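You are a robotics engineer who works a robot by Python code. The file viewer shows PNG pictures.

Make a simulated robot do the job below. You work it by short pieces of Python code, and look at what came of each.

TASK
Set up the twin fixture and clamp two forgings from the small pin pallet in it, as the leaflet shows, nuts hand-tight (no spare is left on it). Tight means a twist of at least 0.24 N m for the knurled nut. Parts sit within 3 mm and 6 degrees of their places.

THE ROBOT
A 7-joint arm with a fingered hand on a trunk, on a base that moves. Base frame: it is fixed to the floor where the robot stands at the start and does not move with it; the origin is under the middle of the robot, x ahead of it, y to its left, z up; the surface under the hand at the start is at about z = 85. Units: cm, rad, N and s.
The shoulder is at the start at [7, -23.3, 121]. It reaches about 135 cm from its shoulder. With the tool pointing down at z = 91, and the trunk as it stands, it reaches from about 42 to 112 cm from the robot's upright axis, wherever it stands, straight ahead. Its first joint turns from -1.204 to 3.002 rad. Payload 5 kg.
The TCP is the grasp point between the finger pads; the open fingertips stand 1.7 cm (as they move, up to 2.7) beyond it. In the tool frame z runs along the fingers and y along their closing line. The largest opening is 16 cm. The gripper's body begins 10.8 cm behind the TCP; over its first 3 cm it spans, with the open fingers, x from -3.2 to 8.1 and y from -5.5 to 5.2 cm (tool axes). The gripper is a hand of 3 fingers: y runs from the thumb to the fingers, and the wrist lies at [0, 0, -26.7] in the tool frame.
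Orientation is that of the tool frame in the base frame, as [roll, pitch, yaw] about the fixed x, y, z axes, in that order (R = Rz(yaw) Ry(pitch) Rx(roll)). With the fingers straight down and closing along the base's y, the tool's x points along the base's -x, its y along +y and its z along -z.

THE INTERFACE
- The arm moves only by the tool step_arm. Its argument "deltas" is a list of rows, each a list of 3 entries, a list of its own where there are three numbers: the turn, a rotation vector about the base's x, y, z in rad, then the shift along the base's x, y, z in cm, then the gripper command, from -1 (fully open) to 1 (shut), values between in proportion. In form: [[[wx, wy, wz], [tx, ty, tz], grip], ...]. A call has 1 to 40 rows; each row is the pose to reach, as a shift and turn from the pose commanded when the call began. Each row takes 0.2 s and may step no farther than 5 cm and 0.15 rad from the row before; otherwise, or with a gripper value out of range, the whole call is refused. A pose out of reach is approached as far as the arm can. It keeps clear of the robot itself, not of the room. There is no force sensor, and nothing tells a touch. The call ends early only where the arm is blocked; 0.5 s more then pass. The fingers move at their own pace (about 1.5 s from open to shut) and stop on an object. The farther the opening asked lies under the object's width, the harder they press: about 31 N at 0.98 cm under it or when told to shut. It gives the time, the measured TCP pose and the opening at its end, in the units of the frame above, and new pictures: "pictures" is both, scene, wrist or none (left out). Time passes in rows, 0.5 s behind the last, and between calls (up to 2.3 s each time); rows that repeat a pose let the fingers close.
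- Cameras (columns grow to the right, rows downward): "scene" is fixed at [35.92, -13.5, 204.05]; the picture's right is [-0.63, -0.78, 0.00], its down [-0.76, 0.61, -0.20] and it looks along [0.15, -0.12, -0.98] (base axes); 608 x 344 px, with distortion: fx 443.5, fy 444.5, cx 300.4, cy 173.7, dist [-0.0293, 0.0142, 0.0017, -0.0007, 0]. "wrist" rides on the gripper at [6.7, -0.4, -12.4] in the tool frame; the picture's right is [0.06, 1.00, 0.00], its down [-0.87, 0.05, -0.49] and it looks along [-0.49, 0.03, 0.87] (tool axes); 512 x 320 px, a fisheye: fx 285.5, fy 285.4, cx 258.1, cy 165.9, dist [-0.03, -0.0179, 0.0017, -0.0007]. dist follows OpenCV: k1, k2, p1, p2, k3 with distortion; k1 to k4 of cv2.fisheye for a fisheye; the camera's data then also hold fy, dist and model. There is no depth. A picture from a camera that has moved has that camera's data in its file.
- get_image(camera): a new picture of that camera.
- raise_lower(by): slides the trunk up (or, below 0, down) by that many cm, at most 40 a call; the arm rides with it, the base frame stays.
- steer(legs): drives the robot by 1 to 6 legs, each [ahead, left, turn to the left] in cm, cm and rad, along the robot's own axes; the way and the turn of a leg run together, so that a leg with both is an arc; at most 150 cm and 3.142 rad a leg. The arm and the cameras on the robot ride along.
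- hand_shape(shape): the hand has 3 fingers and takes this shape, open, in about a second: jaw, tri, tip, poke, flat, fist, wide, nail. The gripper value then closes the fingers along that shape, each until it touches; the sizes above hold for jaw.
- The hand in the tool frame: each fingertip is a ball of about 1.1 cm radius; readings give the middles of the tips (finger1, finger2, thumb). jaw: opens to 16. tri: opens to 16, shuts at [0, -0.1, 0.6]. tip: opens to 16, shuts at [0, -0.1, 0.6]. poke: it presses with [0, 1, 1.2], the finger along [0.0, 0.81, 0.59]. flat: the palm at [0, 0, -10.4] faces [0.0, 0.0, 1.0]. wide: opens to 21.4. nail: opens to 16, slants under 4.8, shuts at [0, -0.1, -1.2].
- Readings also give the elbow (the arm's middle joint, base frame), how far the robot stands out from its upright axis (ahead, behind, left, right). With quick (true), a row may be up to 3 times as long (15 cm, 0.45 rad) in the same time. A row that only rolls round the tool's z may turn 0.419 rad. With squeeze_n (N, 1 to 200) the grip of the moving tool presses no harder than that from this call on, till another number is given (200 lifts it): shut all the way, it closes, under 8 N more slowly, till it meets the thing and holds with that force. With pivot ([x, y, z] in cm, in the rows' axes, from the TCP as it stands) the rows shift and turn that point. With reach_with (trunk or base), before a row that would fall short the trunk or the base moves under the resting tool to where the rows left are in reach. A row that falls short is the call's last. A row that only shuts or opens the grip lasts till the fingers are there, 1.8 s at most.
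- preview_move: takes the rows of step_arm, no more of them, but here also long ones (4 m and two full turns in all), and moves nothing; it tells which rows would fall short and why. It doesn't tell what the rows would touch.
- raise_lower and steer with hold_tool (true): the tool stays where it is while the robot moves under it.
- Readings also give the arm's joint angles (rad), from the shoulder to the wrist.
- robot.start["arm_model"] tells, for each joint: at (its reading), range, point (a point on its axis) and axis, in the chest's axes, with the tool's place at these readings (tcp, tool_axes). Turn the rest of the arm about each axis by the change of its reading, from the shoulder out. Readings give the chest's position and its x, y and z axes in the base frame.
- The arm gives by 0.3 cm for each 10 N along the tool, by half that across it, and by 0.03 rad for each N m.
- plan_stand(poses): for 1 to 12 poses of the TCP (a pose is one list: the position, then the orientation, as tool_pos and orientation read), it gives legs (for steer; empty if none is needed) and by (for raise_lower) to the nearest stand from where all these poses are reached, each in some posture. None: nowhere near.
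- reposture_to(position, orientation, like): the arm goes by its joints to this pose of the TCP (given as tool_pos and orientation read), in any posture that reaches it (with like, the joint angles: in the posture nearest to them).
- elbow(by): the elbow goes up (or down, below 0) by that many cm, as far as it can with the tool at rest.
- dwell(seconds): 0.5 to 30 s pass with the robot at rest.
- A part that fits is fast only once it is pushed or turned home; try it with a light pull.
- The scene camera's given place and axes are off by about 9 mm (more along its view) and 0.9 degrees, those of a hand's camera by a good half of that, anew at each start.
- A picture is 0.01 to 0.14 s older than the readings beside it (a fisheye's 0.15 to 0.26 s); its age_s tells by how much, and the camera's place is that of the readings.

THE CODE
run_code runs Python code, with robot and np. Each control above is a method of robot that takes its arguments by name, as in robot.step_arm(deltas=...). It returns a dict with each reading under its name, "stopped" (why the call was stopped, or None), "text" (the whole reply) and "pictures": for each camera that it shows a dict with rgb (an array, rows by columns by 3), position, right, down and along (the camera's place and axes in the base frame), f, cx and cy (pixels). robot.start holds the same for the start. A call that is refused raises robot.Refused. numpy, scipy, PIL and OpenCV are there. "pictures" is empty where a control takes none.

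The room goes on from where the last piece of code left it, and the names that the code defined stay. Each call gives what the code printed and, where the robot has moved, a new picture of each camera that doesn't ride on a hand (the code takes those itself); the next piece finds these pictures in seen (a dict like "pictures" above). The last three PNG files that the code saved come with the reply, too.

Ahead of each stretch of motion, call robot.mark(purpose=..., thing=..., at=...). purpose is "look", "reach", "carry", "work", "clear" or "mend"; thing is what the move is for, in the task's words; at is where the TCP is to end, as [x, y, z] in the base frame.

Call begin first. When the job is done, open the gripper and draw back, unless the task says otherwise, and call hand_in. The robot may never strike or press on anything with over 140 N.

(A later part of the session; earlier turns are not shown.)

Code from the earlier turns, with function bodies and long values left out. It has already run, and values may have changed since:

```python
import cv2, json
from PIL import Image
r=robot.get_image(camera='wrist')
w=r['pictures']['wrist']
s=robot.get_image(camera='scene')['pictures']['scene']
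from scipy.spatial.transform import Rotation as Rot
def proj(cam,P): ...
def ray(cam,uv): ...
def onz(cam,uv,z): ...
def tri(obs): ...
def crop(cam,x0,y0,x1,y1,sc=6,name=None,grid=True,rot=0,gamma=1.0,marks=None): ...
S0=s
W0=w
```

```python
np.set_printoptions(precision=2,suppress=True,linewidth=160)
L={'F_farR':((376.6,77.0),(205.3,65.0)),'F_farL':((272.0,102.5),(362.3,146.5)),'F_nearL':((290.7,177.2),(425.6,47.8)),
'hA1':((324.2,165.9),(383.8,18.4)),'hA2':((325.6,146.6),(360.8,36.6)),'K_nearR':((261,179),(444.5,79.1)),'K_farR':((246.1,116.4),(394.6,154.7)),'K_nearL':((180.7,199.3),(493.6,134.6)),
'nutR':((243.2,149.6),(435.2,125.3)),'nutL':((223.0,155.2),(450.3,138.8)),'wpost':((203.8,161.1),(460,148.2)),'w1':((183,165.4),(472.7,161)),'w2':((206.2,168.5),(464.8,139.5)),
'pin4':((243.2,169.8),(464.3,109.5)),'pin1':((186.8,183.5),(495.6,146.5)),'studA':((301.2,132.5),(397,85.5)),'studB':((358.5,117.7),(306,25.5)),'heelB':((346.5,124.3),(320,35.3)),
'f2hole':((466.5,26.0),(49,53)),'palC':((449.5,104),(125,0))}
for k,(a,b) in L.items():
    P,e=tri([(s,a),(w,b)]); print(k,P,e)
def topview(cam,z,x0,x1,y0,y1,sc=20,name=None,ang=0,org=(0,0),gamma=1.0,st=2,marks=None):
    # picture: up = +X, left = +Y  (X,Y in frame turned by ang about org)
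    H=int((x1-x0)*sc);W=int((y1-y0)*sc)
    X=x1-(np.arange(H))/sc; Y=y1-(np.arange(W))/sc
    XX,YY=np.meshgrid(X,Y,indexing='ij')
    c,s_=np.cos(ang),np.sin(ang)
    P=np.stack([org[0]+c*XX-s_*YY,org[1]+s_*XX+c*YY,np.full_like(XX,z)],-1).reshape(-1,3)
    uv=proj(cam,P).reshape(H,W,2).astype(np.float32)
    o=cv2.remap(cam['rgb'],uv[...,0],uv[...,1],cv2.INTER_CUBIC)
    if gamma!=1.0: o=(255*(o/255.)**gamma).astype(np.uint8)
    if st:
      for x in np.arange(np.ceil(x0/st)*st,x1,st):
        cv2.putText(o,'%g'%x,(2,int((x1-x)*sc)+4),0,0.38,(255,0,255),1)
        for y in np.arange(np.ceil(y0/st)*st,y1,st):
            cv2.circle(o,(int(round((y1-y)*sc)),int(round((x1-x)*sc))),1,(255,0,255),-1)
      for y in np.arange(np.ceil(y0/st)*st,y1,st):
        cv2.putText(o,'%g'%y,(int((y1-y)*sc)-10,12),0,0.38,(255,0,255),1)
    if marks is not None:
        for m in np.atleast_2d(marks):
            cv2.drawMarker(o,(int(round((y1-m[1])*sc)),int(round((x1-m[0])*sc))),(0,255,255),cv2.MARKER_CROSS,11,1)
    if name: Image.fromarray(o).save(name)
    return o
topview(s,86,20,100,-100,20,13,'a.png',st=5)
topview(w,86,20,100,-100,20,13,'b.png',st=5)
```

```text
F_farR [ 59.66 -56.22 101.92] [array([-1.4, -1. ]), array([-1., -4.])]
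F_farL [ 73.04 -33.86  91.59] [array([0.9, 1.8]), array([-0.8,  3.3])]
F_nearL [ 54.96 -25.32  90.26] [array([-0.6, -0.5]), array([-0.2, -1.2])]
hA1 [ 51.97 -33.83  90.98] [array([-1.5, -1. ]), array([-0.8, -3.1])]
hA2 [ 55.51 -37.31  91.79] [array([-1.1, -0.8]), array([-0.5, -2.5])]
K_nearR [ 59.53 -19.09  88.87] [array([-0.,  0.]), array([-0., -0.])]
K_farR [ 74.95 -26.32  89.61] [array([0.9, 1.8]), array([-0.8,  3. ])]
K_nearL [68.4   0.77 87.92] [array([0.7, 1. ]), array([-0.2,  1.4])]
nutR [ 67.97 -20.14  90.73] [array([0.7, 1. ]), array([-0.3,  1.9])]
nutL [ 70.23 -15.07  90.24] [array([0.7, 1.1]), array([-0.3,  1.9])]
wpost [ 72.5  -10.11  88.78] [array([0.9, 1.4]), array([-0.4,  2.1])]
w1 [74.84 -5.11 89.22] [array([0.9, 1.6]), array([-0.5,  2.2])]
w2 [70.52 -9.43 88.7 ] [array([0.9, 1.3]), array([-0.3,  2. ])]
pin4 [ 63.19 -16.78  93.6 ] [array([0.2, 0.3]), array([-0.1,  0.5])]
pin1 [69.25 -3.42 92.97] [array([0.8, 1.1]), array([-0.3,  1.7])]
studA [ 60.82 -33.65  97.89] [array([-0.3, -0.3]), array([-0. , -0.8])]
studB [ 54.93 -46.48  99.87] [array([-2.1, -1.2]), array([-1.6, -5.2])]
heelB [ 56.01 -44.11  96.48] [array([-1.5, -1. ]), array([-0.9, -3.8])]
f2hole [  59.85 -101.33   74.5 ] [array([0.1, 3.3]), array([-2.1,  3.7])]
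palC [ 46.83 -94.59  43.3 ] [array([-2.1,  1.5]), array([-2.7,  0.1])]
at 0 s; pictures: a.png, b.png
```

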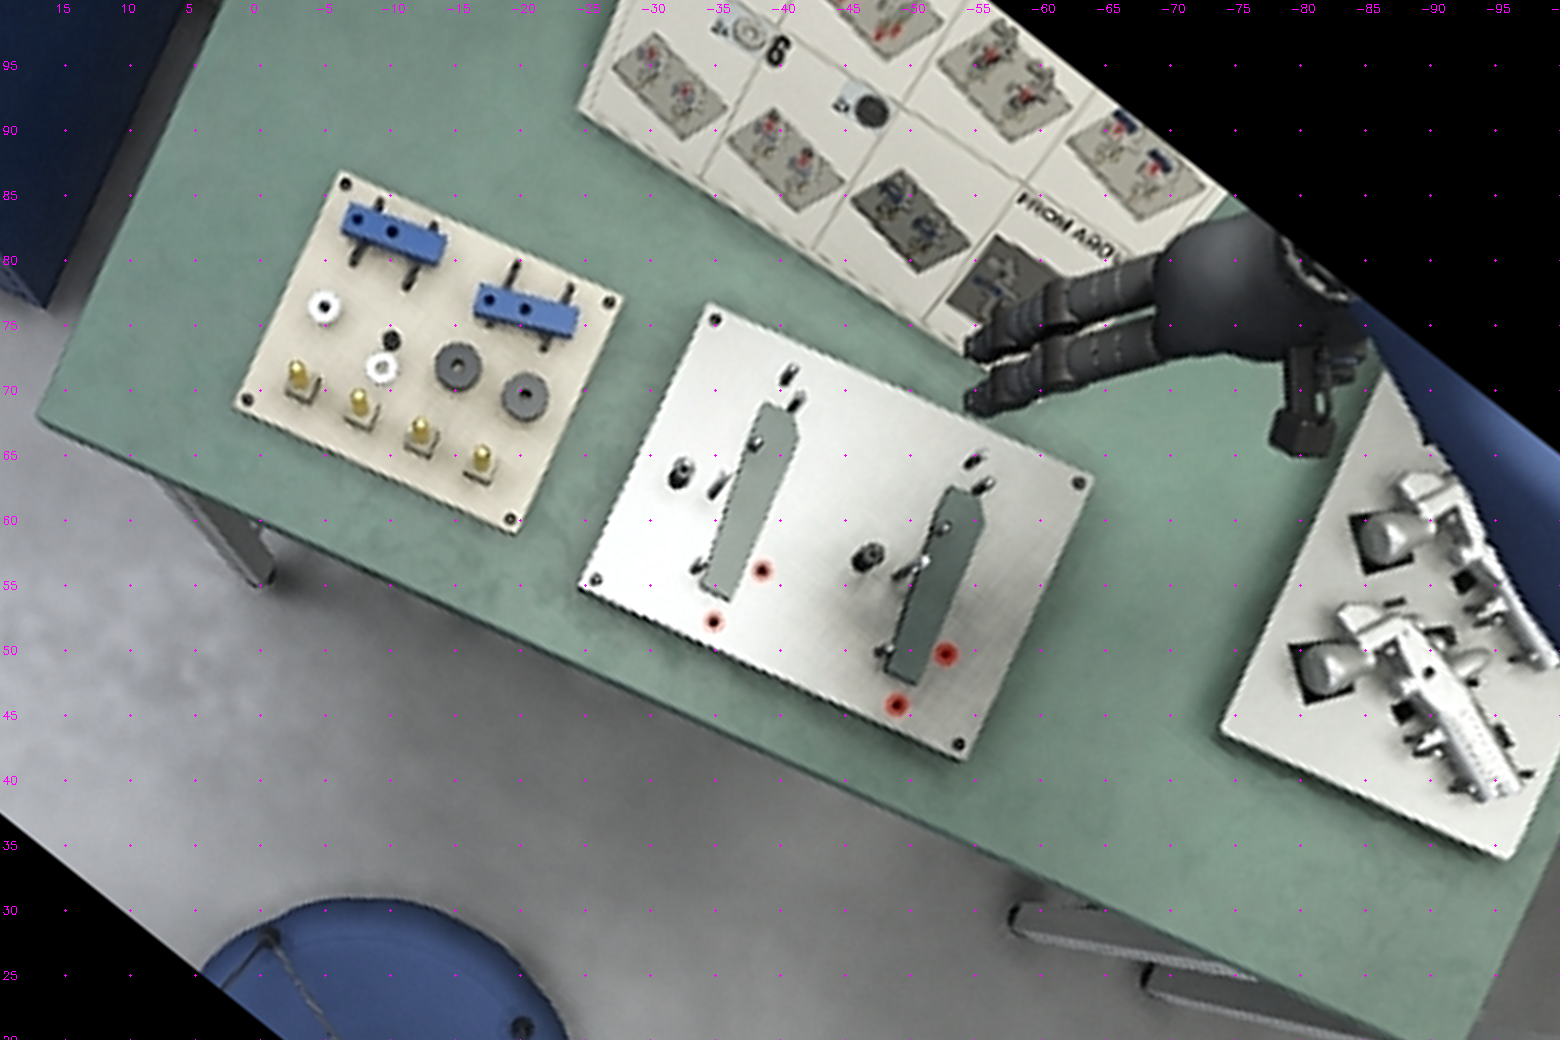

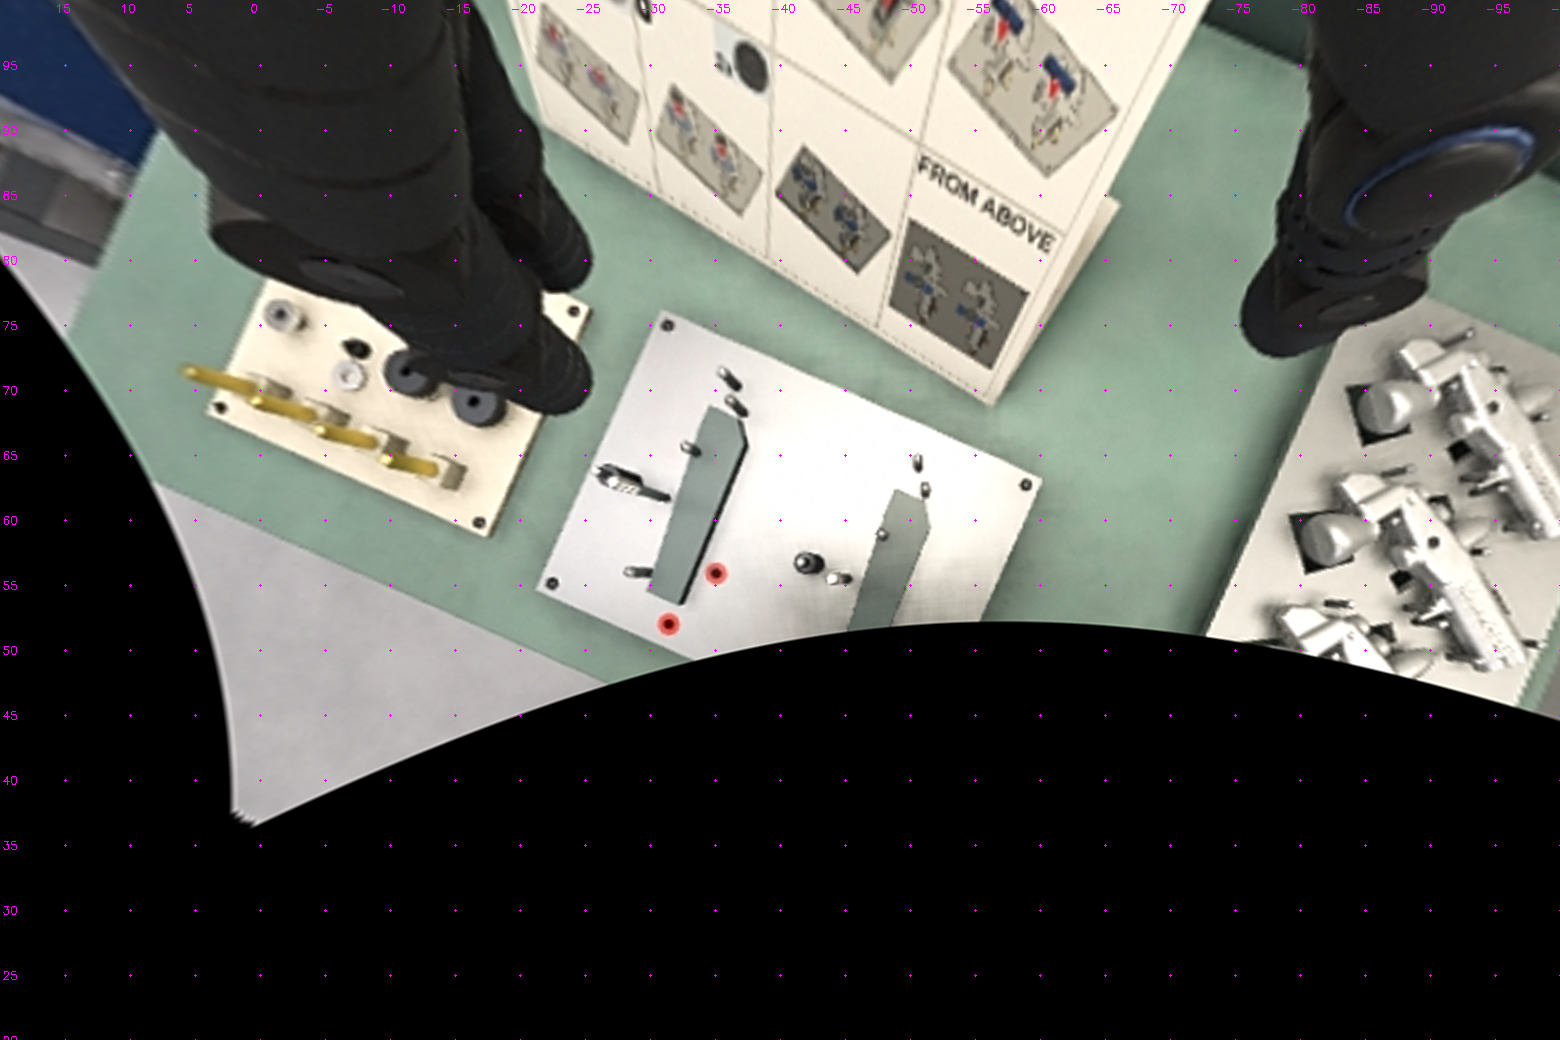

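```python
import pickle
from scipy.interpolate import CubicSpline, PchipInterpolator
from scipy.spatial.transform import Slerp
def Rdown(psi): return Rot.from_euler('z',psi).as_matrix()@np.diag([-1.,1,-1])
def Rof(r): return Rot.from_euler('xyz',r['orientation']).as_matrix()
def yawof(R): return np.arctan2(-R[0,1],R[1,1])
ST={'r':robot.start,'grip':-1.0}
PIC={}
def keep(name,cam,r=None):
    r=r or ST['r']
    c=dict(cam); c['tool_pos']=np.array(r['tool_pos'],float); c['tool_R']=Rof(r); c['tips']=np.array(r['fingertips']); c['width']=r['gripper_width']; c['shape']=r['shape']; c['joints']=r['joint angles']
    PIC[name]=c; return c
keep('w0',W0); keep('s0',S0)
def snap(name):
    return keep(name,robot.get_image(camera='wrist')['pictures']['wrist'])
def show(r):
    R=Rof(r); z=R[:,2]
    print('t',r['clock'],'pos',r['tool_pos'],'yaw %.2f'%np.degrees(yawof(R)),'tilt',np.round(z[:2],4),'w',r['gripper_width'],'stop',r['stopped'],'\n  tips',r['fingertips'],'q',r['joint angles'])
def g_of(wd): return float(np.clip(1-2*wd/16.0,-1,1))
def rows_for(wps,vmax=4.0,wmax=0.12,grip=None,gspan=(0,1),nmin=2,p0=None,R0=None,ease=True):
    """wps: list of (pos,R or None). smooth path from the measured pose through the way points."""
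    r=ST['r']; p0=np.array(r['tool_pos'],float) if p0 is None else p0; R0=Rof(r) if R0 is None else R0
    P=[p0];RV=[np.zeros(3)];Rp=R0
    for p,R in wps:
        R=Rp if R is None else R; Rp=R
        P.append(np.array(p,float)); RV.append(Rot.from_matrix(R@R0.T).as_rotvec())
    P=np.array(P);RV=np.array(RV)
    seg=np.maximum(np.maximum(np.linalg.norm(np.diff(P,axis=0),axis=1)/vmax,np.linalg.norm(np.diff(RV,axis=0),axis=1)/wmax),1e-3)
    t=np.r_[0,np.cumsum(seg)]
    f=PchipInterpolator(t,np.c_[P-p0,RV]) if len(t)>2 else (lambda x:np.outer(np.array(x)/t[-1],np.r_[P[-1]-p0,RV[-1]]))
    tt=np.linspace(0,t[-1],400); Q=f(tt)
    ds=np.maximum(np.linalg.norm(np.diff(Q[:,:3],axis=0),axis=1)/vmax,np.linalg.norm(np.diff(Q[:,3:],axis=0),axis=1)/wmax)+1e-9
    S=np.r_[0,np.cumsum(ds)]
    n=max(nmin,int(np.ceil(S[-1]+(2 if ease and S[-1]>1.5 else 0))))
    if ease and n>=4:
        v=np.minimum(1,np.minimum((np.arange(n)+.8)/2.2,(n-np.arange(n)-.35)/2.6))
    else: v=np.ones(n)
    a=np.cumsum(v)/v.sum()
    Q=f(np.interp(a*S[-1],S,tt))
    g0=ST['grip']; g1=g0 if grip is None else grip
    rows=[]
    for i,q in enumerate(Q):
        k=np.clip(((i+1)/n-gspan[0])/max(gspan[1]-gspan[0],1e-6),0,1)
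        rows.append([[float(x) for x in q[3:]],[float(x) for x in q[:3]],float(g0+(g1-g0)*k)])
    return rows
def run(rows,**kw):
    r=robot.step_arm(deltas=rows,**kw); ST['r']=r; ST['grip']=rows[-1][2]; show(r); return r
def go(wps,vmax=4.0,wmax=0.12,grip=None,gspan=(0,1),nmin=2,ease=True,**kw):
    return run(rows_for(wps,vmax,wmax,grip,gspan,nmin,ease=ease),**kw)
def shape(s):
    r=robot.hand_shape(shape=s); ST['r']=r; ST['grip']=-1.0; show(r); return r
PSI=np.radians(-24.1)
rows=rows_for([([53.5,-39.5,106],Rdown(PSI))])
print(robot.preview_move(deltas=rows)['text'])
robot.mark(purpose='reach',thing='locating pin',at=[53.5,-39.5,106])
shape('tri')
go([([53.5,-39.5,106],Rdown(PSI))])
c=snap('w1'); crop(c,0,0,512,320,3.4,'a.png')
```

```text
every row is in reach
fingertips at the last pose, as now bent (base frame): [[55.8, -30.6, 105.4], [58.5, -31.9, 105.4], [49.7, -47.9, 105.6]]
t 0.9 pos [61.86, -50.7, 117.44] yaw 0.03 tilt [-0.  0.] w 15.99 stop None 
  tips [[1.46, 9.05, 0.72], [-1.49, 8.99, 0.69], [0.03, -9.18, 0.51]] q [-0.211, 2.381, 0.272, 1.934, -1.208, 0.71, 0.703]
t 3.5 pos [53.51, -39.57, 106.02] yaw -24.10 tilt [ 0. -0.] w 16.0 stop None 
  tips [[1.51, 9.04, 0.55], [-1.49, 8.99, 0.69], [0.03, -9.18, 0.51]] q [-0.281, 2.279, 0.405, 2.306, -1.105, 0.503, 1.525]
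at 4 s; pictures: scene, a.png
```

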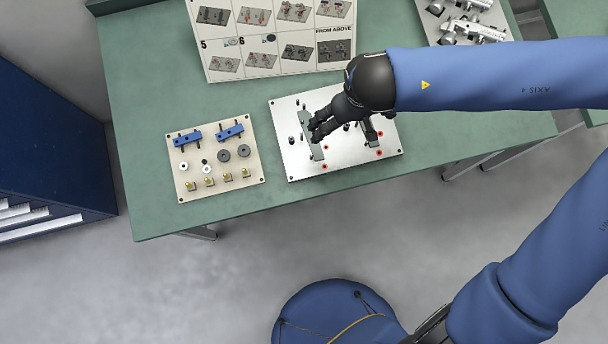

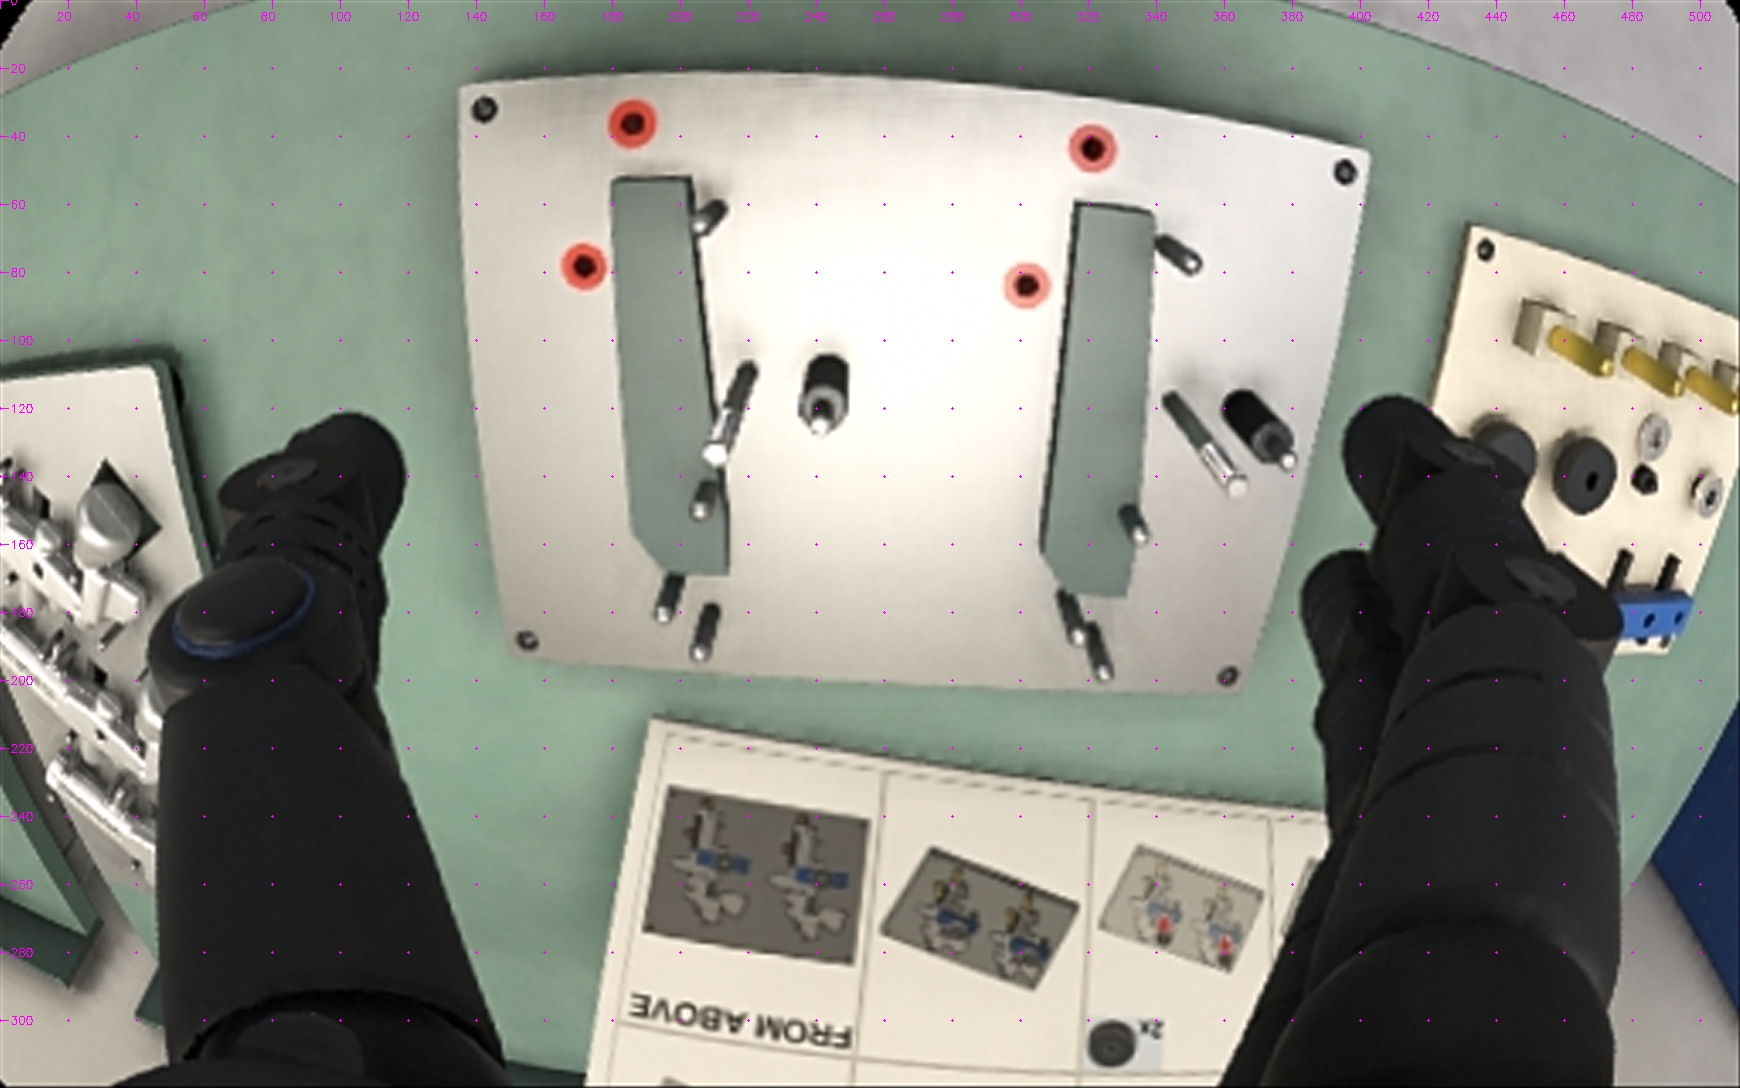

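```python
crop(PIC['w1'],180,220,330,300,11,'a.png',grid=False,rot=2,gamma=0.8)
keep('s1',seen['scene'])
robot.mark(purpose='reach',thing='locating pin',at=[66,-11,103])
go([([66,-11,103],Rdown(PSI))])
c=snap('w2'); crop(c,0,0,512,320,3.4,'b.png')
```

```text
t 6.1 pos [66.07, -10.84, 103.1] yaw -24.27 tilt [-0.  0.] w 16.0 stop None 
  tips [[1.51, 9.04, 0.55], [-1.49, 8.93, 0.63], [0.03, -9.18, 0.51]] q [-1.107, 2.562, 1.37, 2.032, -1.452, 0.37, 1.857]
at 6 s; pictures: scene, a.png, b.png
```

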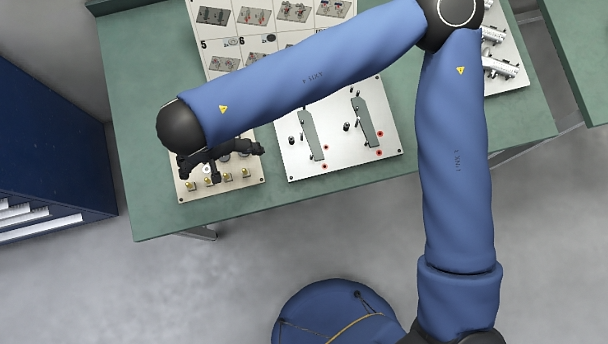

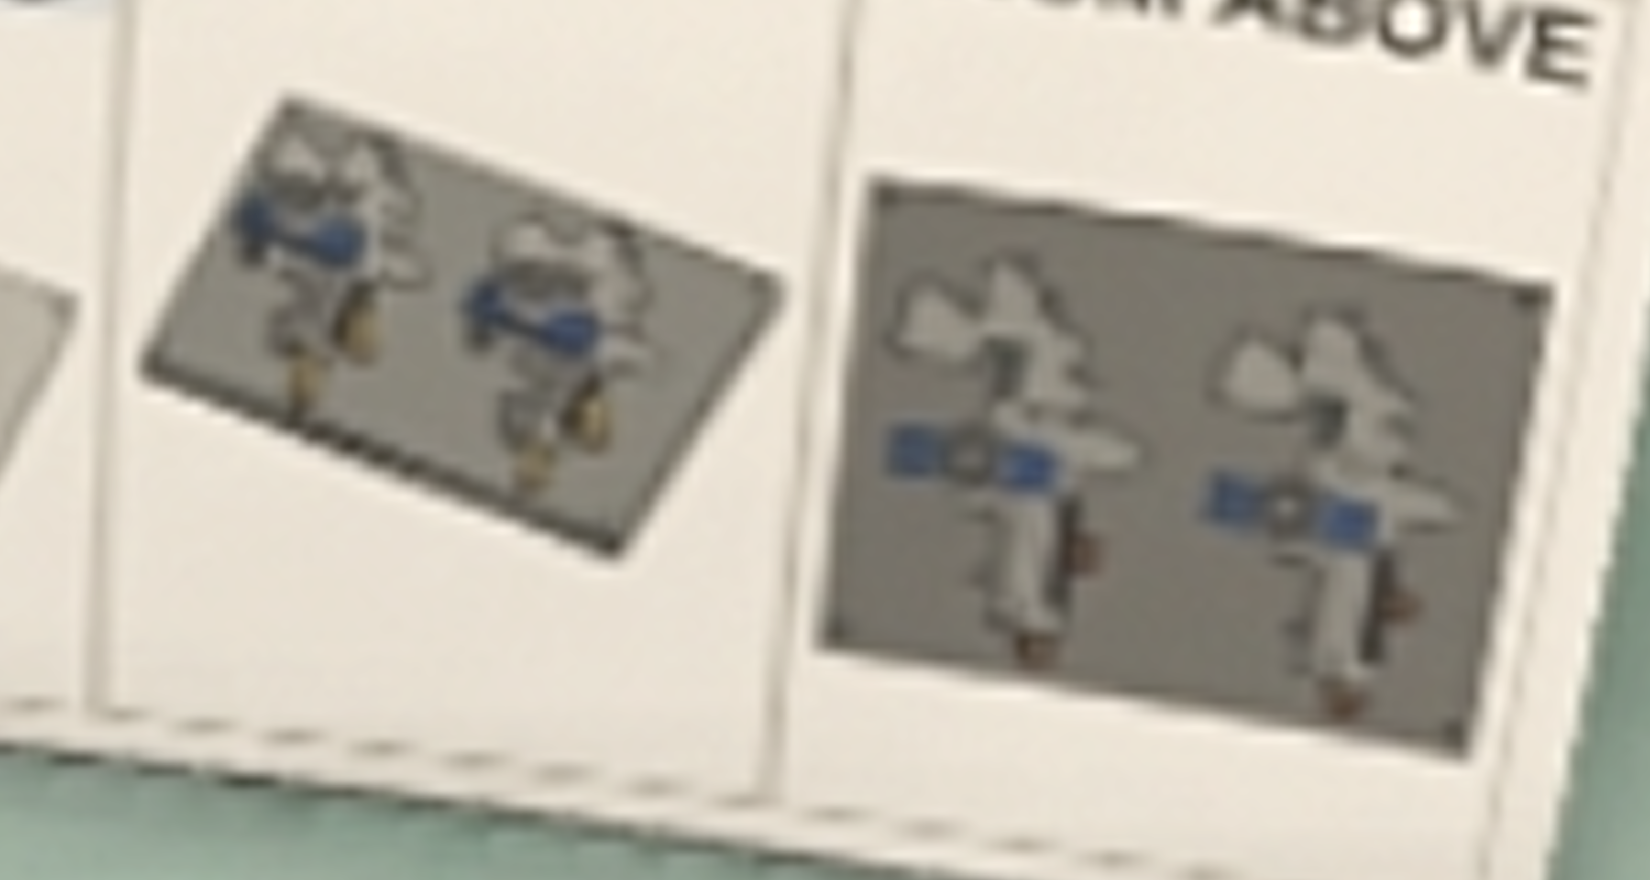

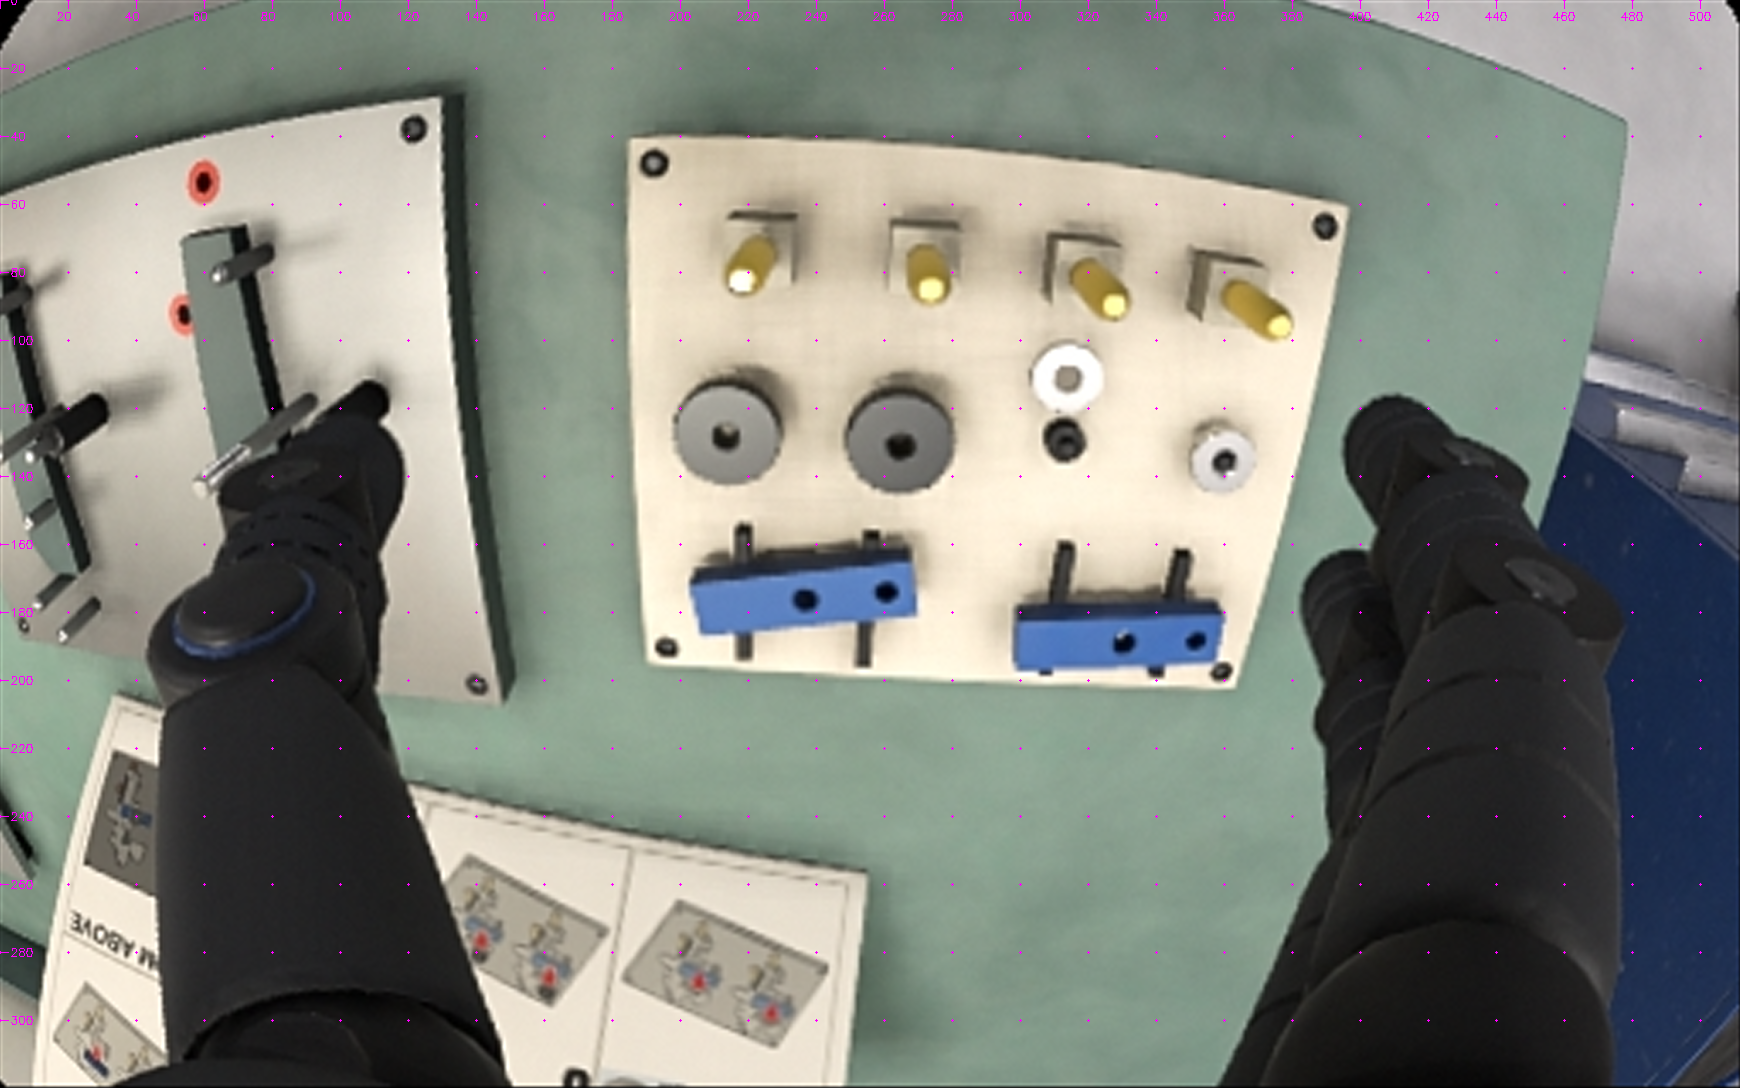

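```python
from scipy.optimize import least_squares
from scipy import ndimage as ndi
keep('s2',seen['scene'])
AM=robot.start['arm_model']; Q0=np.array(AM['at']); RNG=np.array(AM['range'])
AP=np.array(AM['point']); AA=np.array(AM['axis']); AA/=np.linalg.norm(AA,axis=1,keepdims=True)
def fk(q,chest=np.array([0.33,-0.65,120.94])):
    R=np.eye(3);t=np.zeros(3);pts=[]
    for i in range(7):
        pts.append(R@AP[i]+t+chest)
        Ri=Rot.from_rotvec(AA[i]*(q[i]-Q0[i])).as_matrix(); ti=AP[i]-Ri@AP[i]
        t=R@ti+t; R=R@Ri
    return R@np.array(AM['tcp'])+t+chest, R@np.array(AM['tool_axes']).T, np.array(pts)
print(fk(ST['r']['joint angles'])[:2], ST['r']['text'])
def ik(p,R,chest,q0,wc=0.02):
    mid=RNG.mean(1); half=(RNG[:,1]-RNG[:,0])/2
    def f(q):
        a,b,_=fk(q,chest)
        m=np.minimum(q-RNG[:,0],RNG[:,1]-q)
        return np.r_[(a-p),20*Rot.from_matrix(b@R.T).as_rotvec(),wc*np.exp(-m/0.2)]
    s=least_squares(f,np.clip(q0,RNG[:,0]+1e-3,RNG[:,1]-1e-3),bounds=(RNG[:,0],RNG[:,1]))
    q=s.x; return q,np.abs(s.fun[:6]).max(),np.minimum(q-RNG[:,0],RNG[:,1]-q)
for dz in (0,10,20,30):
    print('dz',dz)
    for p,ps in (([69,-1,91],-24),([69,-1,100],-24),([82,-8,90],66),([52,-32,92],-24),([46,-46,92],-24),([62,-32,100],-24),([46,-90,92],33),([46,-90,105],33)):
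        q,e,m=ik(np.array(p,float),Rdown(np.radians(ps)),np.array([0.33,-0.65,120.94+dz]),np.array(ST['r']['joint angles']))
        print(p,ps,q,'%.3f'%e,'margin %.2f'%m.min(),'elbow',fk(q,np.array([0.33,-0.65,120.94+dz]))[2][3])
```

```text
(array([ 65.59, -10.62, 103.67]), array([[-0.91,  0.41,  0.  ],
       [ 0.41,  0.91, -0.01],
       [-0.01, -0.  , -1.  ]])) clock: 6.1
tool_pos: [66.07, -10.84, 103.1]
orientation: [-3.142, -0.003, 2.718]
gripper_width: 16.0
shape: tri
fingertips: [[1.51, 9.04, 0.55], [-1.49, 8.93, 0.63], [0.03, -9.18, 0.51]]
joint angles: [-1.107, 2.562, 1.37, 2.032, -1.452, 0.37, 1.857]
elbow: [51.24, -50.86, 142.41]
joints allow a turn about the tool's z of: [1.047, -4.712]
trunk travel left (down, up): [-60.0, 34.0]
robot x, y, heading: [-0.11, -0.25, 0.004]
stands out: [72.6, 28.0, 28.0, 59.9]
chest position: [0.6, -0.38, 120.97]
chest axes: [[1.0, -0.0001, -0.0045], [0.0001, 1.0, 0.0034], [0.0045, -0.0034, 1.0]]
dz 0
[69, -1, 91] -24 [-1.15  2.57  1.14  2.06 -0.98  0.18  1.91] 4.734 margin 0.00 elbow [ 52.31 -50.99 139.85]
[69, -1, 100] -24 [-1.15  2.57  1.33  2.02 -1.19  0.28  1.91] 3.992 margin 0.00 elbow [ 52.15 -50.79 140.54]
[82, -8, 90] 66 [-1.15  2.57  1.04  1.82 -0.96  0.23  0.11] 4.131 margin 0.00 elbow [ 52.36 -51.14 139.53]
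[52, -32, 92] -24 [-0.72  2.25  0.64  2.4  -1.07  0.19  1.73] 0.000 margin 0.11 elbow [ 33.51 -65.69 147.07]
[46, -46, 92] -24 [-0.26  2.11  0.07  2.42 -1.03  0.19  1.41] 0.000 margin 0.10 elbow [ 18.07 -71.19 148.66]
[62, -32, 100] -24 [-0.7   2.32  0.73  2.17 -1.14  0.38  1.6 ] 0.000 margin 0.25 elbow [ 34.85 -62.64 150.27]
[46, -90, 92] 33 [-0.02  2.1  -0.59  1.64 -0.93  0.49 -0.5 ] 0.000 margin 0.47 elbow [ 10.64 -72.89 147.62]
[46, -90, 105] 33 [-1.15  1.21  1.58  1.77 -1.47 -0.07 -0.76] 10.527 margin 0.00 elbow [ -8.01 -77.23 114.73]
dz 10
[69, -1, 91] -24 [-1.15  2.57  0.91  2.08 -0.72  0.07  1.87] 6.147 margin 0.00 elbow [ 52.39 -51.37 149.09]
[69, -1, 100] -24 [-1.15  2.57  1.11  2.06 -0.96  0.17  1.91] 4.853 margin 0.00 elbow [ 52.32 -51.03 149.78]
[82, -8, 90] 66 [-1.15  2.57  0.83  1.86 -0.68  0.14  0.12] 5.429 margin 0.00 elbow [ 52.39 -51.53 148.85]
[52, -32, 92] -24 [-0.89  2.3   0.55  2.37 -0.93 -0.    1.71] 0.000 margin 0.15 elbow [ 39.21 -63.82 153.33]
[46, -46, 92] -24 [-0.53  2.04  0.14  2.38 -0.98 -0.01  1.39] 0.000 margin 0.13 elbow [ 23.27 -73.14 151.74]
[62, -32, 100] -24 [-0.85  2.32  0.69  2.17 -1.05  0.22  1.62] 0.000 margin 0.24 elbow [ 39.07 -62.62 155.57]
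[46, -90, 92] 33 [-0.13  2.   -0.58  1.62 -0.84  0.39 -0.48] 0.000 margin 0.57 elbow [ 12.87 -75.23 152.18]
[46, -90, 105] 33 [-1.15  1.26  1.41  1.71 -1.47 -0.09 -0.76] 7.112 margin 0.00 elbow [ -5.21 -77.99 125.27]
dz 20
[69, -1, 91] -24 [-1.15  2.57  0.7   2.1  -0.46 -0.02  1.79] 7.523 margin 0.00 elbow [ 52.35 -51.83 158.46]
[69, -1, 100] -24 [-1.15  2.57  0.89  2.09 -0.69  0.06  1.86] 6.302 margin 0.00 elbow [ 52.39 -51.42 159.02]
[82, -8, 90] 66 [-1.15  2.57  0.64  1.9  -0.44  0.06  0.09] 6.688 margin 0.00 elbow [ 52.32 -51.97 158.3 ]
[52, -32, 92] -24 [-1.05  2.41  0.42  2.29 -0.73 -0.15  1.68] 0.000 margin 0.10 elbow [ 45.74 -59.65 159.84]
[46, -46, 92] -24 [-0.82  2.09  0.15  2.31 -0.78 -0.17  1.35] 0.000 margin 0.21 elbow [ 30.29 -71.67 158.2 ]
[62, -32, 100] -24 [-0.98  2.39  0.58  2.14 -0.89  0.08  1.62] 0.000 margin 0.17 elbow [ 43.79 -60.25 162.4 ]
[46, -90, 92] 33 [-0.32  1.89 -0.47  1.57 -0.76  0.31 -0.48] 0.000 margin 0.67 elbow [ 15.21 -77.12 155.64]
[46, -90, 105] 33 [-0.09  2.03 -0.59  1.63 -0.86  0.42 -0.48] 0.000 margin 0.54 elbow [ 12.14 -74.58 163.88]
dz 30
[69, -1, 91] -24 [-1.15  2.57  0.55  2.1  -0.29 -0.06  1.72] 12.267 margin 0.00 elbow [ 52.25 -52.23 168.05]
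[69, -1, 100] -24 [-1.15  2.57  0.68  2.1  -0.44 -0.02  1.78] 7.623 margin 0.00 elbow [ 52.34 -51.88 168.41]
[82, -8, 90] 66 [-1.15  2.57  0.51  1.93 -0.28  0.    0.06] 12.746 margin 0.00 elbow [ 52.22 -52.33 167.95]
[52, -32, 92] -24 [-1.15  2.57  0.22  2.2  -0.39 -0.21  1.63] 1.138 margin 0.00 elbow [ 51.87 -53.19 167.38]
[46, -46, 92] -24 [-1.08  2.28  0.08  2.2  -0.46 -0.25  1.34] 0.000 margin 0.08 elbow [ 40.94 -65.88 165.55]
[62, -32, 100] -24 [-1.11  2.48  0.47  2.08 -0.7  -0.02  1.62] 0.000 margin 0.04 elbow [ 49.13 -56.37 168.54]
[46, -90, 92] 33 [ 1.1   1.57 -1.65  1.42 -1.04  0.08 -0.7 ] 0.000 margin 0.43 elbow [ 10.5  -79.51 149.32]
[46, -90, 105] 33 [-0.26  1.93 -0.52  1.59 -0.78  0.34 -0.47] 0.000 margin 0.64 elbow [ 14.61 -76.58 167.81]
at 6 s; pictures: none, as the robot has not moved
```

```python
WP=[([69,-1,91],-24),([69,-1,102],-24),([82,-8,89],66),([76,-3,87],-24),([52,-32,91],-24),([46,-46,91],-24),([46,-46,102],-24),([62,-32,102],-24),([56,-47,95],-24),([46,-89,90],33),([46,-89,104],33),([57,-90,92],33),([57,-90,104],33)]
def rod(a,th):
    K=np.array([[0,-a[2],a[1]],[a[2],0,-a[0]],[-a[1],a[0],0]]); return np.eye(3)+np.sin(th)*K+(1-np.cos(th))*K@K
def fkq(q):
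    R=np.eye(3);t=np.zeros(3);ax=[];pt=[]
    for i in range(7):
        pt.append(R@AP[i]+t); ax.append(R@AA[i])
        Ri=rod(AA[i],q[i]-Q0[i]); t=R@(AP[i]-Ri@AP[i])+t; R=R@Ri
    return R@np.array(AM['tcp'])+t, R@np.array(AM['tool_axes']).T,np.array(pt),np.array(ax)
def ikq(p,R,q):
    q=q.copy()
    for it in range(60):
        a,b,pt,ax=fkq(q)
        E=R@b.T; e=np.r_[p-a,30*0.5*np.array([E[2,1]-E[1,2],E[0,2]-E[2,0],E[1,0]-E[0,1]])]
        J=np.r_[np.cross(ax,a-pt).T,30*ax.T]
        Jp=J.T@np.linalg.inv(J@J.T+1e-1*np.eye(6))
        g=np.exp(-(q-RNG[:,0])/0.2)-np.exp(-(RNG[:,1]-q)/0.2)
        dq=Jp@e+(np.eye(7)-Jp@J)@np.clip(0.15*g,-.2,.2)
        q=q+dq*min(1,0.3/np.abs(dq).max())
    m=np.minimum(q-RNG[:,0],RNG[:,1]-q)
    return q,np.linalg.norm(e),m.min()
qs=np.array([-0.4,2.2,0.3,2.0,-1.0,0.4,1.0])
res=[]
for bx,by in ((0,0),(-5,0),(0,10),(-5,10),(4,9),(0,20),(8,18),(-5,20)):
  for hd in (0,10,20,30):
    for dz in (0,12):
        Rb=Rot.from_euler('z',hd,degrees=True).as_matrix(); ms=[]
        for p,ps in WP:
            pl=Rb.T@(np.array(p,float)-[bx,by,0])-np.array([0.4,-0.4,120.95+dz])
            q0=qs.copy(); q0[6]=np.clip(0.9-np.radians(ps-hd),-2.5,2.5)
            q,e,m=ikq(pl,Rb.T@Rdown(np.radians(ps)),q0); ms.append(m if e<0.3 else -1)
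        res.append((min(ms),bx,by,hd,dz,np.round(ms,2)))
res.sort(key=lambda r:-r[0])
for r in res[:22]: print('%.2f'%r[0],*r[1:])
print(onz(S0,[[118,215],[215,238],[443,180],[484,168]],0), onz(S0,[[134,241],[557,135],[102,120],[0,190]],85))
print(robot.plan_stand(poses=[list(p)+list(Rot.from_matrix(Rdown(np.radians(ps))).as_euler('xyz')) for p,ps in WP[:12]])['text'])
```

```text
0.23 0 20 20 12 [0.33 0.31 0.26 0.23 0.24 0.38 0.26 0.38 0.45 0.66 0.52 0.73 0.66]
0.21 -5 20 20 0 [0.33 0.29 0.3  0.31 0.29 0.31 0.21 0.34 0.37 0.6  0.47 0.63 0.59]
0.19 -5 20 20 12 [0.29 0.33 0.2  0.19 0.33 0.44 0.32 0.47 0.5  0.72 0.58 0.62 0.63]
0.18 -5 10 30 12 [0.35 0.36 0.3  0.26 0.18 0.28 0.19 0.33 0.38 0.49 0.35 0.62 0.5 ]
0.17 0 20 10 0 [0.21 0.2  0.18 0.17 0.23 0.35 0.28 0.35 0.41 0.59 0.44 0.6  0.48]
0.16 -5 20 30 12 [0.4  0.35 0.44 0.41 0.31 0.3  0.16 0.39 0.37 0.47 0.51 0.58 0.59]
0.16 -5 10 20 0 [0.22 0.21 0.21 0.2  0.16 0.24 0.23 0.35 0.38 0.46 0.33 0.56 0.43]
0.16 0 20 20 0 [0.31 0.31 0.34 0.34 0.2  0.25 0.16 0.32 0.32 0.54 0.43 0.66 0.55]
0.13 -5 20 10 0 [0.17 0.17 0.13 0.13 0.32 0.43 0.31 0.35 0.42 0.61 0.46 0.4  0.47]
0.12 0 10 20 12 [0.19 0.24 0.17 0.13 0.12 0.21 0.17 0.26 0.36 0.53 0.39 0.64 0.51]
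0.11 8 18 10 12 [0.17 0.21 0.15 0.11 0.12 0.26 0.21 0.24 0.39 0.64 0.49 0.64 0.57]
0.10 -5 10 20 12 [0.17 0.22 0.13 0.1  0.21 0.29 0.24 0.37 0.45 0.59 0.44 0.69 0.56]
0.10 0 10 30 12 [0.29 0.24 0.36 0.29 0.1  0.22 0.12 0.23 0.33 0.44 0.29 0.55 0.44]
0.09 8 18 20 12 [0.18 0.13 0.32 0.25 0.09 0.26 0.15 0.21 0.36 0.55 0.41 0.66 0.54]
0.09 -5 10 30 0 [0.36 0.32 0.38 0.37 0.14 0.18 0.09 0.3  0.26 0.37 0.26 0.5  0.41]
0.09 0 20 30 12 [0.29 0.24 0.54 0.47 0.23 0.25 0.09 0.34 0.31 0.43 0.45 0.54 0.63]
0.09 -5 0 30 12 [0.21 0.26 0.19 0.15 0.09 0.13 0.09 0.24 0.29 0.4  0.24 0.51 0.39]
0.08 0 20 10 12 [0.16 0.2  0.1  0.08 0.28 0.39 0.36 0.42 0.55 0.67 0.57 0.39 0.6 ]
0.08 -5 0 20 0 [0.1  0.1  0.11 0.08 0.08 0.1  0.11 0.31 0.3  0.38 0.24 0.47 0.34]
0.07 -5 20 30 0 [0.35 0.35 0.44 0.46 0.27 0.15 0.07 0.27 0.25 0.53 0.44 0.59 0.54]
0.07 0 10 20 0 [0.24 0.23 0.25 0.23 0.07 0.17 0.18 0.28 0.34 0.41 0.28 0.51 0.39]
0.06 8 18 10 0 [0.21 0.22 0.22 0.2  0.06 0.21 0.21 0.25 0.36 0.51 0.37 0.57 0.44]
[[ 105.84   38.53    0.  ]
 [  69.27    9.71    0.  ]
 [  23.92  -89.76    0.  ]
 [  15.97 -108.91    0.  ]] [[ 68.27  17.4   85.  ]
 [ 18.2  -91.97  85.  ]
 [101.86   5.39  85.  ]
 [102.85  38.47  85.  ]]
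legs: []
by: 0.0
at 6 s; pictures: scene
```

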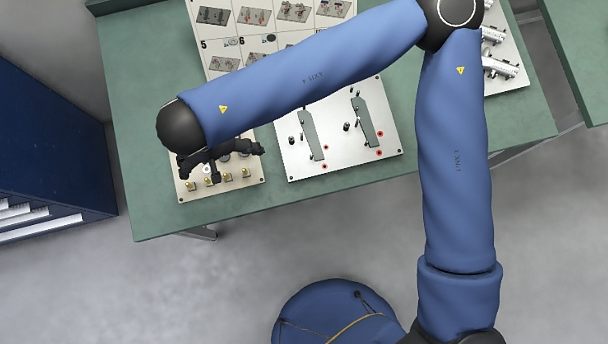

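```python
rng=np.random.default_rng(0)
for dz in (-15,0,15,30):
  for p,ps in (WP[0],WP[5],WP[9]):
    sol=[]
    for k in range(25):
        q0=RNG[:,0]+(RNG[:,1]-RNG[:,0])*rng.uniform(.1,.9,7)
        q,e,m=ikq(np.array(p,float)-[0.4,-0.4,120.95+dz],Rdown(np.radians(ps)),q0)
        if e<0.3 and m>0 and not any(np.abs(q-s_[1]).max()<0.3 for s_ in sol): sol.append((m,q))
    for m,q in sorted(sol,key=lambda a:-a[0])[:3]: print(dz,p,'%.2f'%m,q,'elbow',fkq(q)[2][3]+[0,0,121+dz])
print(onz(S0,[[0,343],[150,343],[270,343],[0,245]],0))
res=[]
for bx,by in ((0,20),(0,25),(-3,25),(4,25),(0,30),(5,30),(10,32),(0,35),(6,38)):
  for hd in (0,8,15,22):
    for dz in (0,8):
        Rb=Rot.from_euler('z',hd,degrees=True).as_matrix(); ms=[]
        for p,ps in WP:
            pl=Rb.T@(np.array(p,float)-[bx,by,0])-np.array([0.4,-0.4,120.95+dz])
            q0=qs.copy(); q0[6]=np.clip(0.9-np.radians(ps-hd),-2.5,2.5)
            q,e,m=ikq(pl,Rb.T@Rdown(np.radians(ps)),q0); ms.append(m if e<0.3 else -1)
        res.append((min(ms),bx,by,hd,dz,np.round(ms,2)))
res.sort(key=lambda r:-r[0])
for r in res[:16]: print('%.2f'%r[0],*r[1:])
```

```text
-15 [69, -1, 91] 0.42 [ 2.32  0.31 -2.14  1.91 -1.04  0.57  1.97] elbow [ 47.95 -36.68 141.79]
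-15 [46, -46, 91] 0.13 [ 0.    2.2   0.11  2.38 -1.15  0.49  1.37] elbow [ 10.15 -67.86 139.62]
-15 [46, -46, 91] 0.11 [ 2.58 -0.29  2.14  2.39  0.73  0.52  1.52] elbow [ 37.47  -9.6  151.42]
-15 [46, -89, 90] 0.53 [2.43 0.39 1.89 1.66 0.77 0.72 0.35] elbow [ 40.27 -47.35 144.01]
-15 [46, -89, 90] 0.35 [2.24 0.36 1.73 1.61 1.11 0.61 0.5 ] elbow [ 47.03 -46.03 137.71]
-15 [46, -89, 90] 0.30 [ 0.01  2.27 -0.58  1.63 -0.97  0.66 -0.52] elbow [  9.38 -67.02 140.79]
0 [69, -1, 91] 0.41 [ 2.06  0.32 -2.11  1.93 -1.06  0.31  1.98] elbow [ 55.34 -37.45 145.28]
0 [46, -46, 91] 0.10 [-0.28  2.08  0.09  2.41 -1.06  0.17  1.4 ] elbow [ 17.83 -71.54 146.85]
0 [46, -46, 91] 0.09 [ 2.37 -0.14  2.29  2.42  0.64  0.18  1.5 ] elbow [ 47.37 -17.74 159.72]
0 [46, -89, 90] 0.51 [ 0.    2.05 -0.58  1.65 -0.96  0.44 -0.5 ] elbow [  9.72 -73.27 145.73]
0 [46, -89, 90] 0.51 [2.11 0.44 1.9  1.65 0.96 0.44 0.42] elbow [ 49.54 -49.74 145.63]
0 [46, -89, 90] 0.43 [2.42 0.56 2.13 1.7  0.43 0.58 0.17] elbow [ 38.47 -54.87 154.67]
15 [69, -1, 91] 0.39 [ 1.8   0.33 -2.09  1.87 -1.08  0.08  1.92] elbow [ 59.93 -37.53 146.69]
15 [46, -46, 91] 0.17 [-0.7   2.06  0.14  2.34 -0.86 -0.11  1.36] elbow [ 26.81 -71.83 154.88]
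15 [46, -46, 91] 0.17 [ 1.98 -0.14  2.3   2.34  0.82 -0.11  1.56] elbow [ 58.95 -17.72 156.38]
15 [46, -46, 91] 0.09 [ 1.61  1.41 -1.87  2.33 -1.37 -0.17  1.31] elbow [ 19.05 -77.61 135.88]
15 [46, -89, 90] 0.47 [-0.46  2.09 -0.57  1.63 -0.47  0.41 -0.3 ] elbow [ 21.05 -72.32 158.54]
15 [46, -89, 90] 0.47 [1.84 0.49 2.02 1.58 1.   0.23 0.48] elbow [ 53.33 -52.08 147.43]
15 [46, -89, 90] 0.39 [2.05 0.59 2.18 1.62 0.67 0.36 0.32] elbow [ 47.56 -56.35 155.24]
30 [69, -1, 91] 0.39 [ 1.53  0.32 -2.06  1.72 -1.07 -0.1   1.8 ] elbow [ 60.97 -37.06 147.67]
30 [46, -46, 91] 0.35 [ 1.39  1.32 -2.    2.17 -1.07 -0.36  1.18] elbow [ 23.39 -76.28 146.88]
30 [46, -46, 91] 0.26 [ 0.93  1.34 -1.46  2.16 -1.2  -0.39  1.16] elbow [ 20.2  -76.55 141.91]
30 [46, -46, 91] 0.23 [ 1.66 -0.15  2.34  2.17  0.87 -0.31  1.69] elbow [ 62.57 -16.83 153.79]
30 [46, -89, 90] 0.47 [ 1.04  1.55 -1.62  1.43 -1.    0.07 -0.68] elbow [ 10.81 -78.79 148.82]
30 [46, -89, 90] 0.45 [ 0.47  1.55 -1.03  1.42 -1.01  0.06 -0.69] elbow [ 10.46 -78.79 148.25]
30 [46, -89, 90] 0.41 [1.56 0.52 2.15 1.42 1.   0.07 0.6 ] elbow [ 53.83 -53.31 148.65]
[[ 91.87 111.02   0.  ]
 [ 50.58  59.13   0.  ]
 [ 17.78  18.06   0.  ]
 [128.57  88.83   0.  ]]
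0.26 0 25 15 8 [0.33 0.33 0.27 0.26 0.31 0.4  0.29 0.42 0.46 0.75 0.6  0.43 0.54]
0.25 5 30 8 0 [0.31 0.29 0.27 0.28 0.3  0.36 0.26 0.35 0.4  0.66 0.57 0.25 0.4 ]
0.25 -3 25 15 0 [0.32 0.28 0.28 0.29 0.34 0.35 0.25 0.35 0.39 0.68 0.55 0.44 0.46]
0.24 4 25 15 8 [0.28 0.26 0.32 0.3  0.24 0.36 0.25 0.39 0.43 0.7  0.56 0.61 0.61]
0.23 -3 25 15 8 [0.31 0.31 0.24 0.23 0.36 0.44 0.32 0.43 0.49 0.73 0.62 0.23 0.5 ]
0.23 -3 25 22 8 [0.39 0.37 0.39 0.38 0.34 0.34 0.23 0.4  0.41 0.72 0.62 0.42 0.43]
0.22 4 25 8 0 [0.26 0.24 0.22 0.22 0.24 0.37 0.26 0.35 0.4  0.63 0.49 0.46 0.51]
0.22 0 25 15 0 [0.34 0.3  0.3  0.31 0.28 0.32 0.22 0.34 0.37 0.66 0.53 0.55 0.51]
0.21 0 20 15 0 [0.29 0.26 0.26 0.26 0.21 0.33 0.22 0.35 0.37 0.57 0.44 0.64 0.53]
0.21 5 30 15 8 [0.28 0.25 0.39 0.37 0.31 0.35 0.24 0.4  0.42 0.62 0.63 0.21 0.39]
0.21 0 20 15 8 [0.27 0.28 0.23 0.21 0.24 0.37 0.3  0.4  0.46 0.66 0.51 0.66 0.6 ]
0.21 10 32 8 0 [0.21 0.22 0.33 0.34 0.27 0.31 0.21 0.33 0.37 0.63 0.59 0.34 0.39]
0.19 0 20 22 8 [0.31 0.29 0.37 0.34 0.22 0.3  0.19 0.37 0.38 0.6  0.48 0.74 0.62]
0.19 0 25 22 8 [0.32 0.3  0.43 0.42 0.29 0.3  0.19 0.38 0.38 0.7  0.58 0.48 0.49]
0.18 0 25 8 0 [0.23 0.22 0.18 0.19 0.31 0.41 0.29 0.35 0.42 0.62 0.5  0.32 0.45]
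0.18 4 25 8 8 [0.23 0.26 0.2  0.18 0.26 0.42 0.34 0.42 0.49 0.66 0.57 0.33 0.51]
at 6 s; pictures: none, as the robot has not moved
```

```python
robot.mark(purpose='reach',thing='locating pin',at=[66,-11,103])
r=robot.steer(legs=[[1.2,23.5,0.262]],hold_tool=True); ST['r']=r; print(r['text'])
c=snap('w3'); crop(c,0,0,512,320,3.4,'b.png')
```

```text
clock: 11.5
tool_pos: [65.94, -10.79, 102.99]
orientation: [3.139, 0.001, 2.723]
gripper_width: 16.0
shape: tri
fingertips: [[1.51, 9.04, 0.55], [-1.49, 8.93, 0.63], [0.03, -9.18, 0.51]]
joint angles: [-0.461, 1.981, 0.616, 2.126, -1.47, 0.367, 1.466]
elbow: [36.87, -42.58, 141.57]
trunk travel left (down, up): [-60.1, 33.9]
robot x, y, heading: [-1.96, 23.55, 0.254]
stands out: [65.2, 28.0, 28.0, 84.6]
chest position: [-1.38, 23.02, 121.06]
chest axes: [[0.9667, 0.2559, -0.0027], [-0.2559, 0.9667, 0.0057], [0.0041, -0.0048, 1.0]]
at 12 s; pictures: scene, b.png
```

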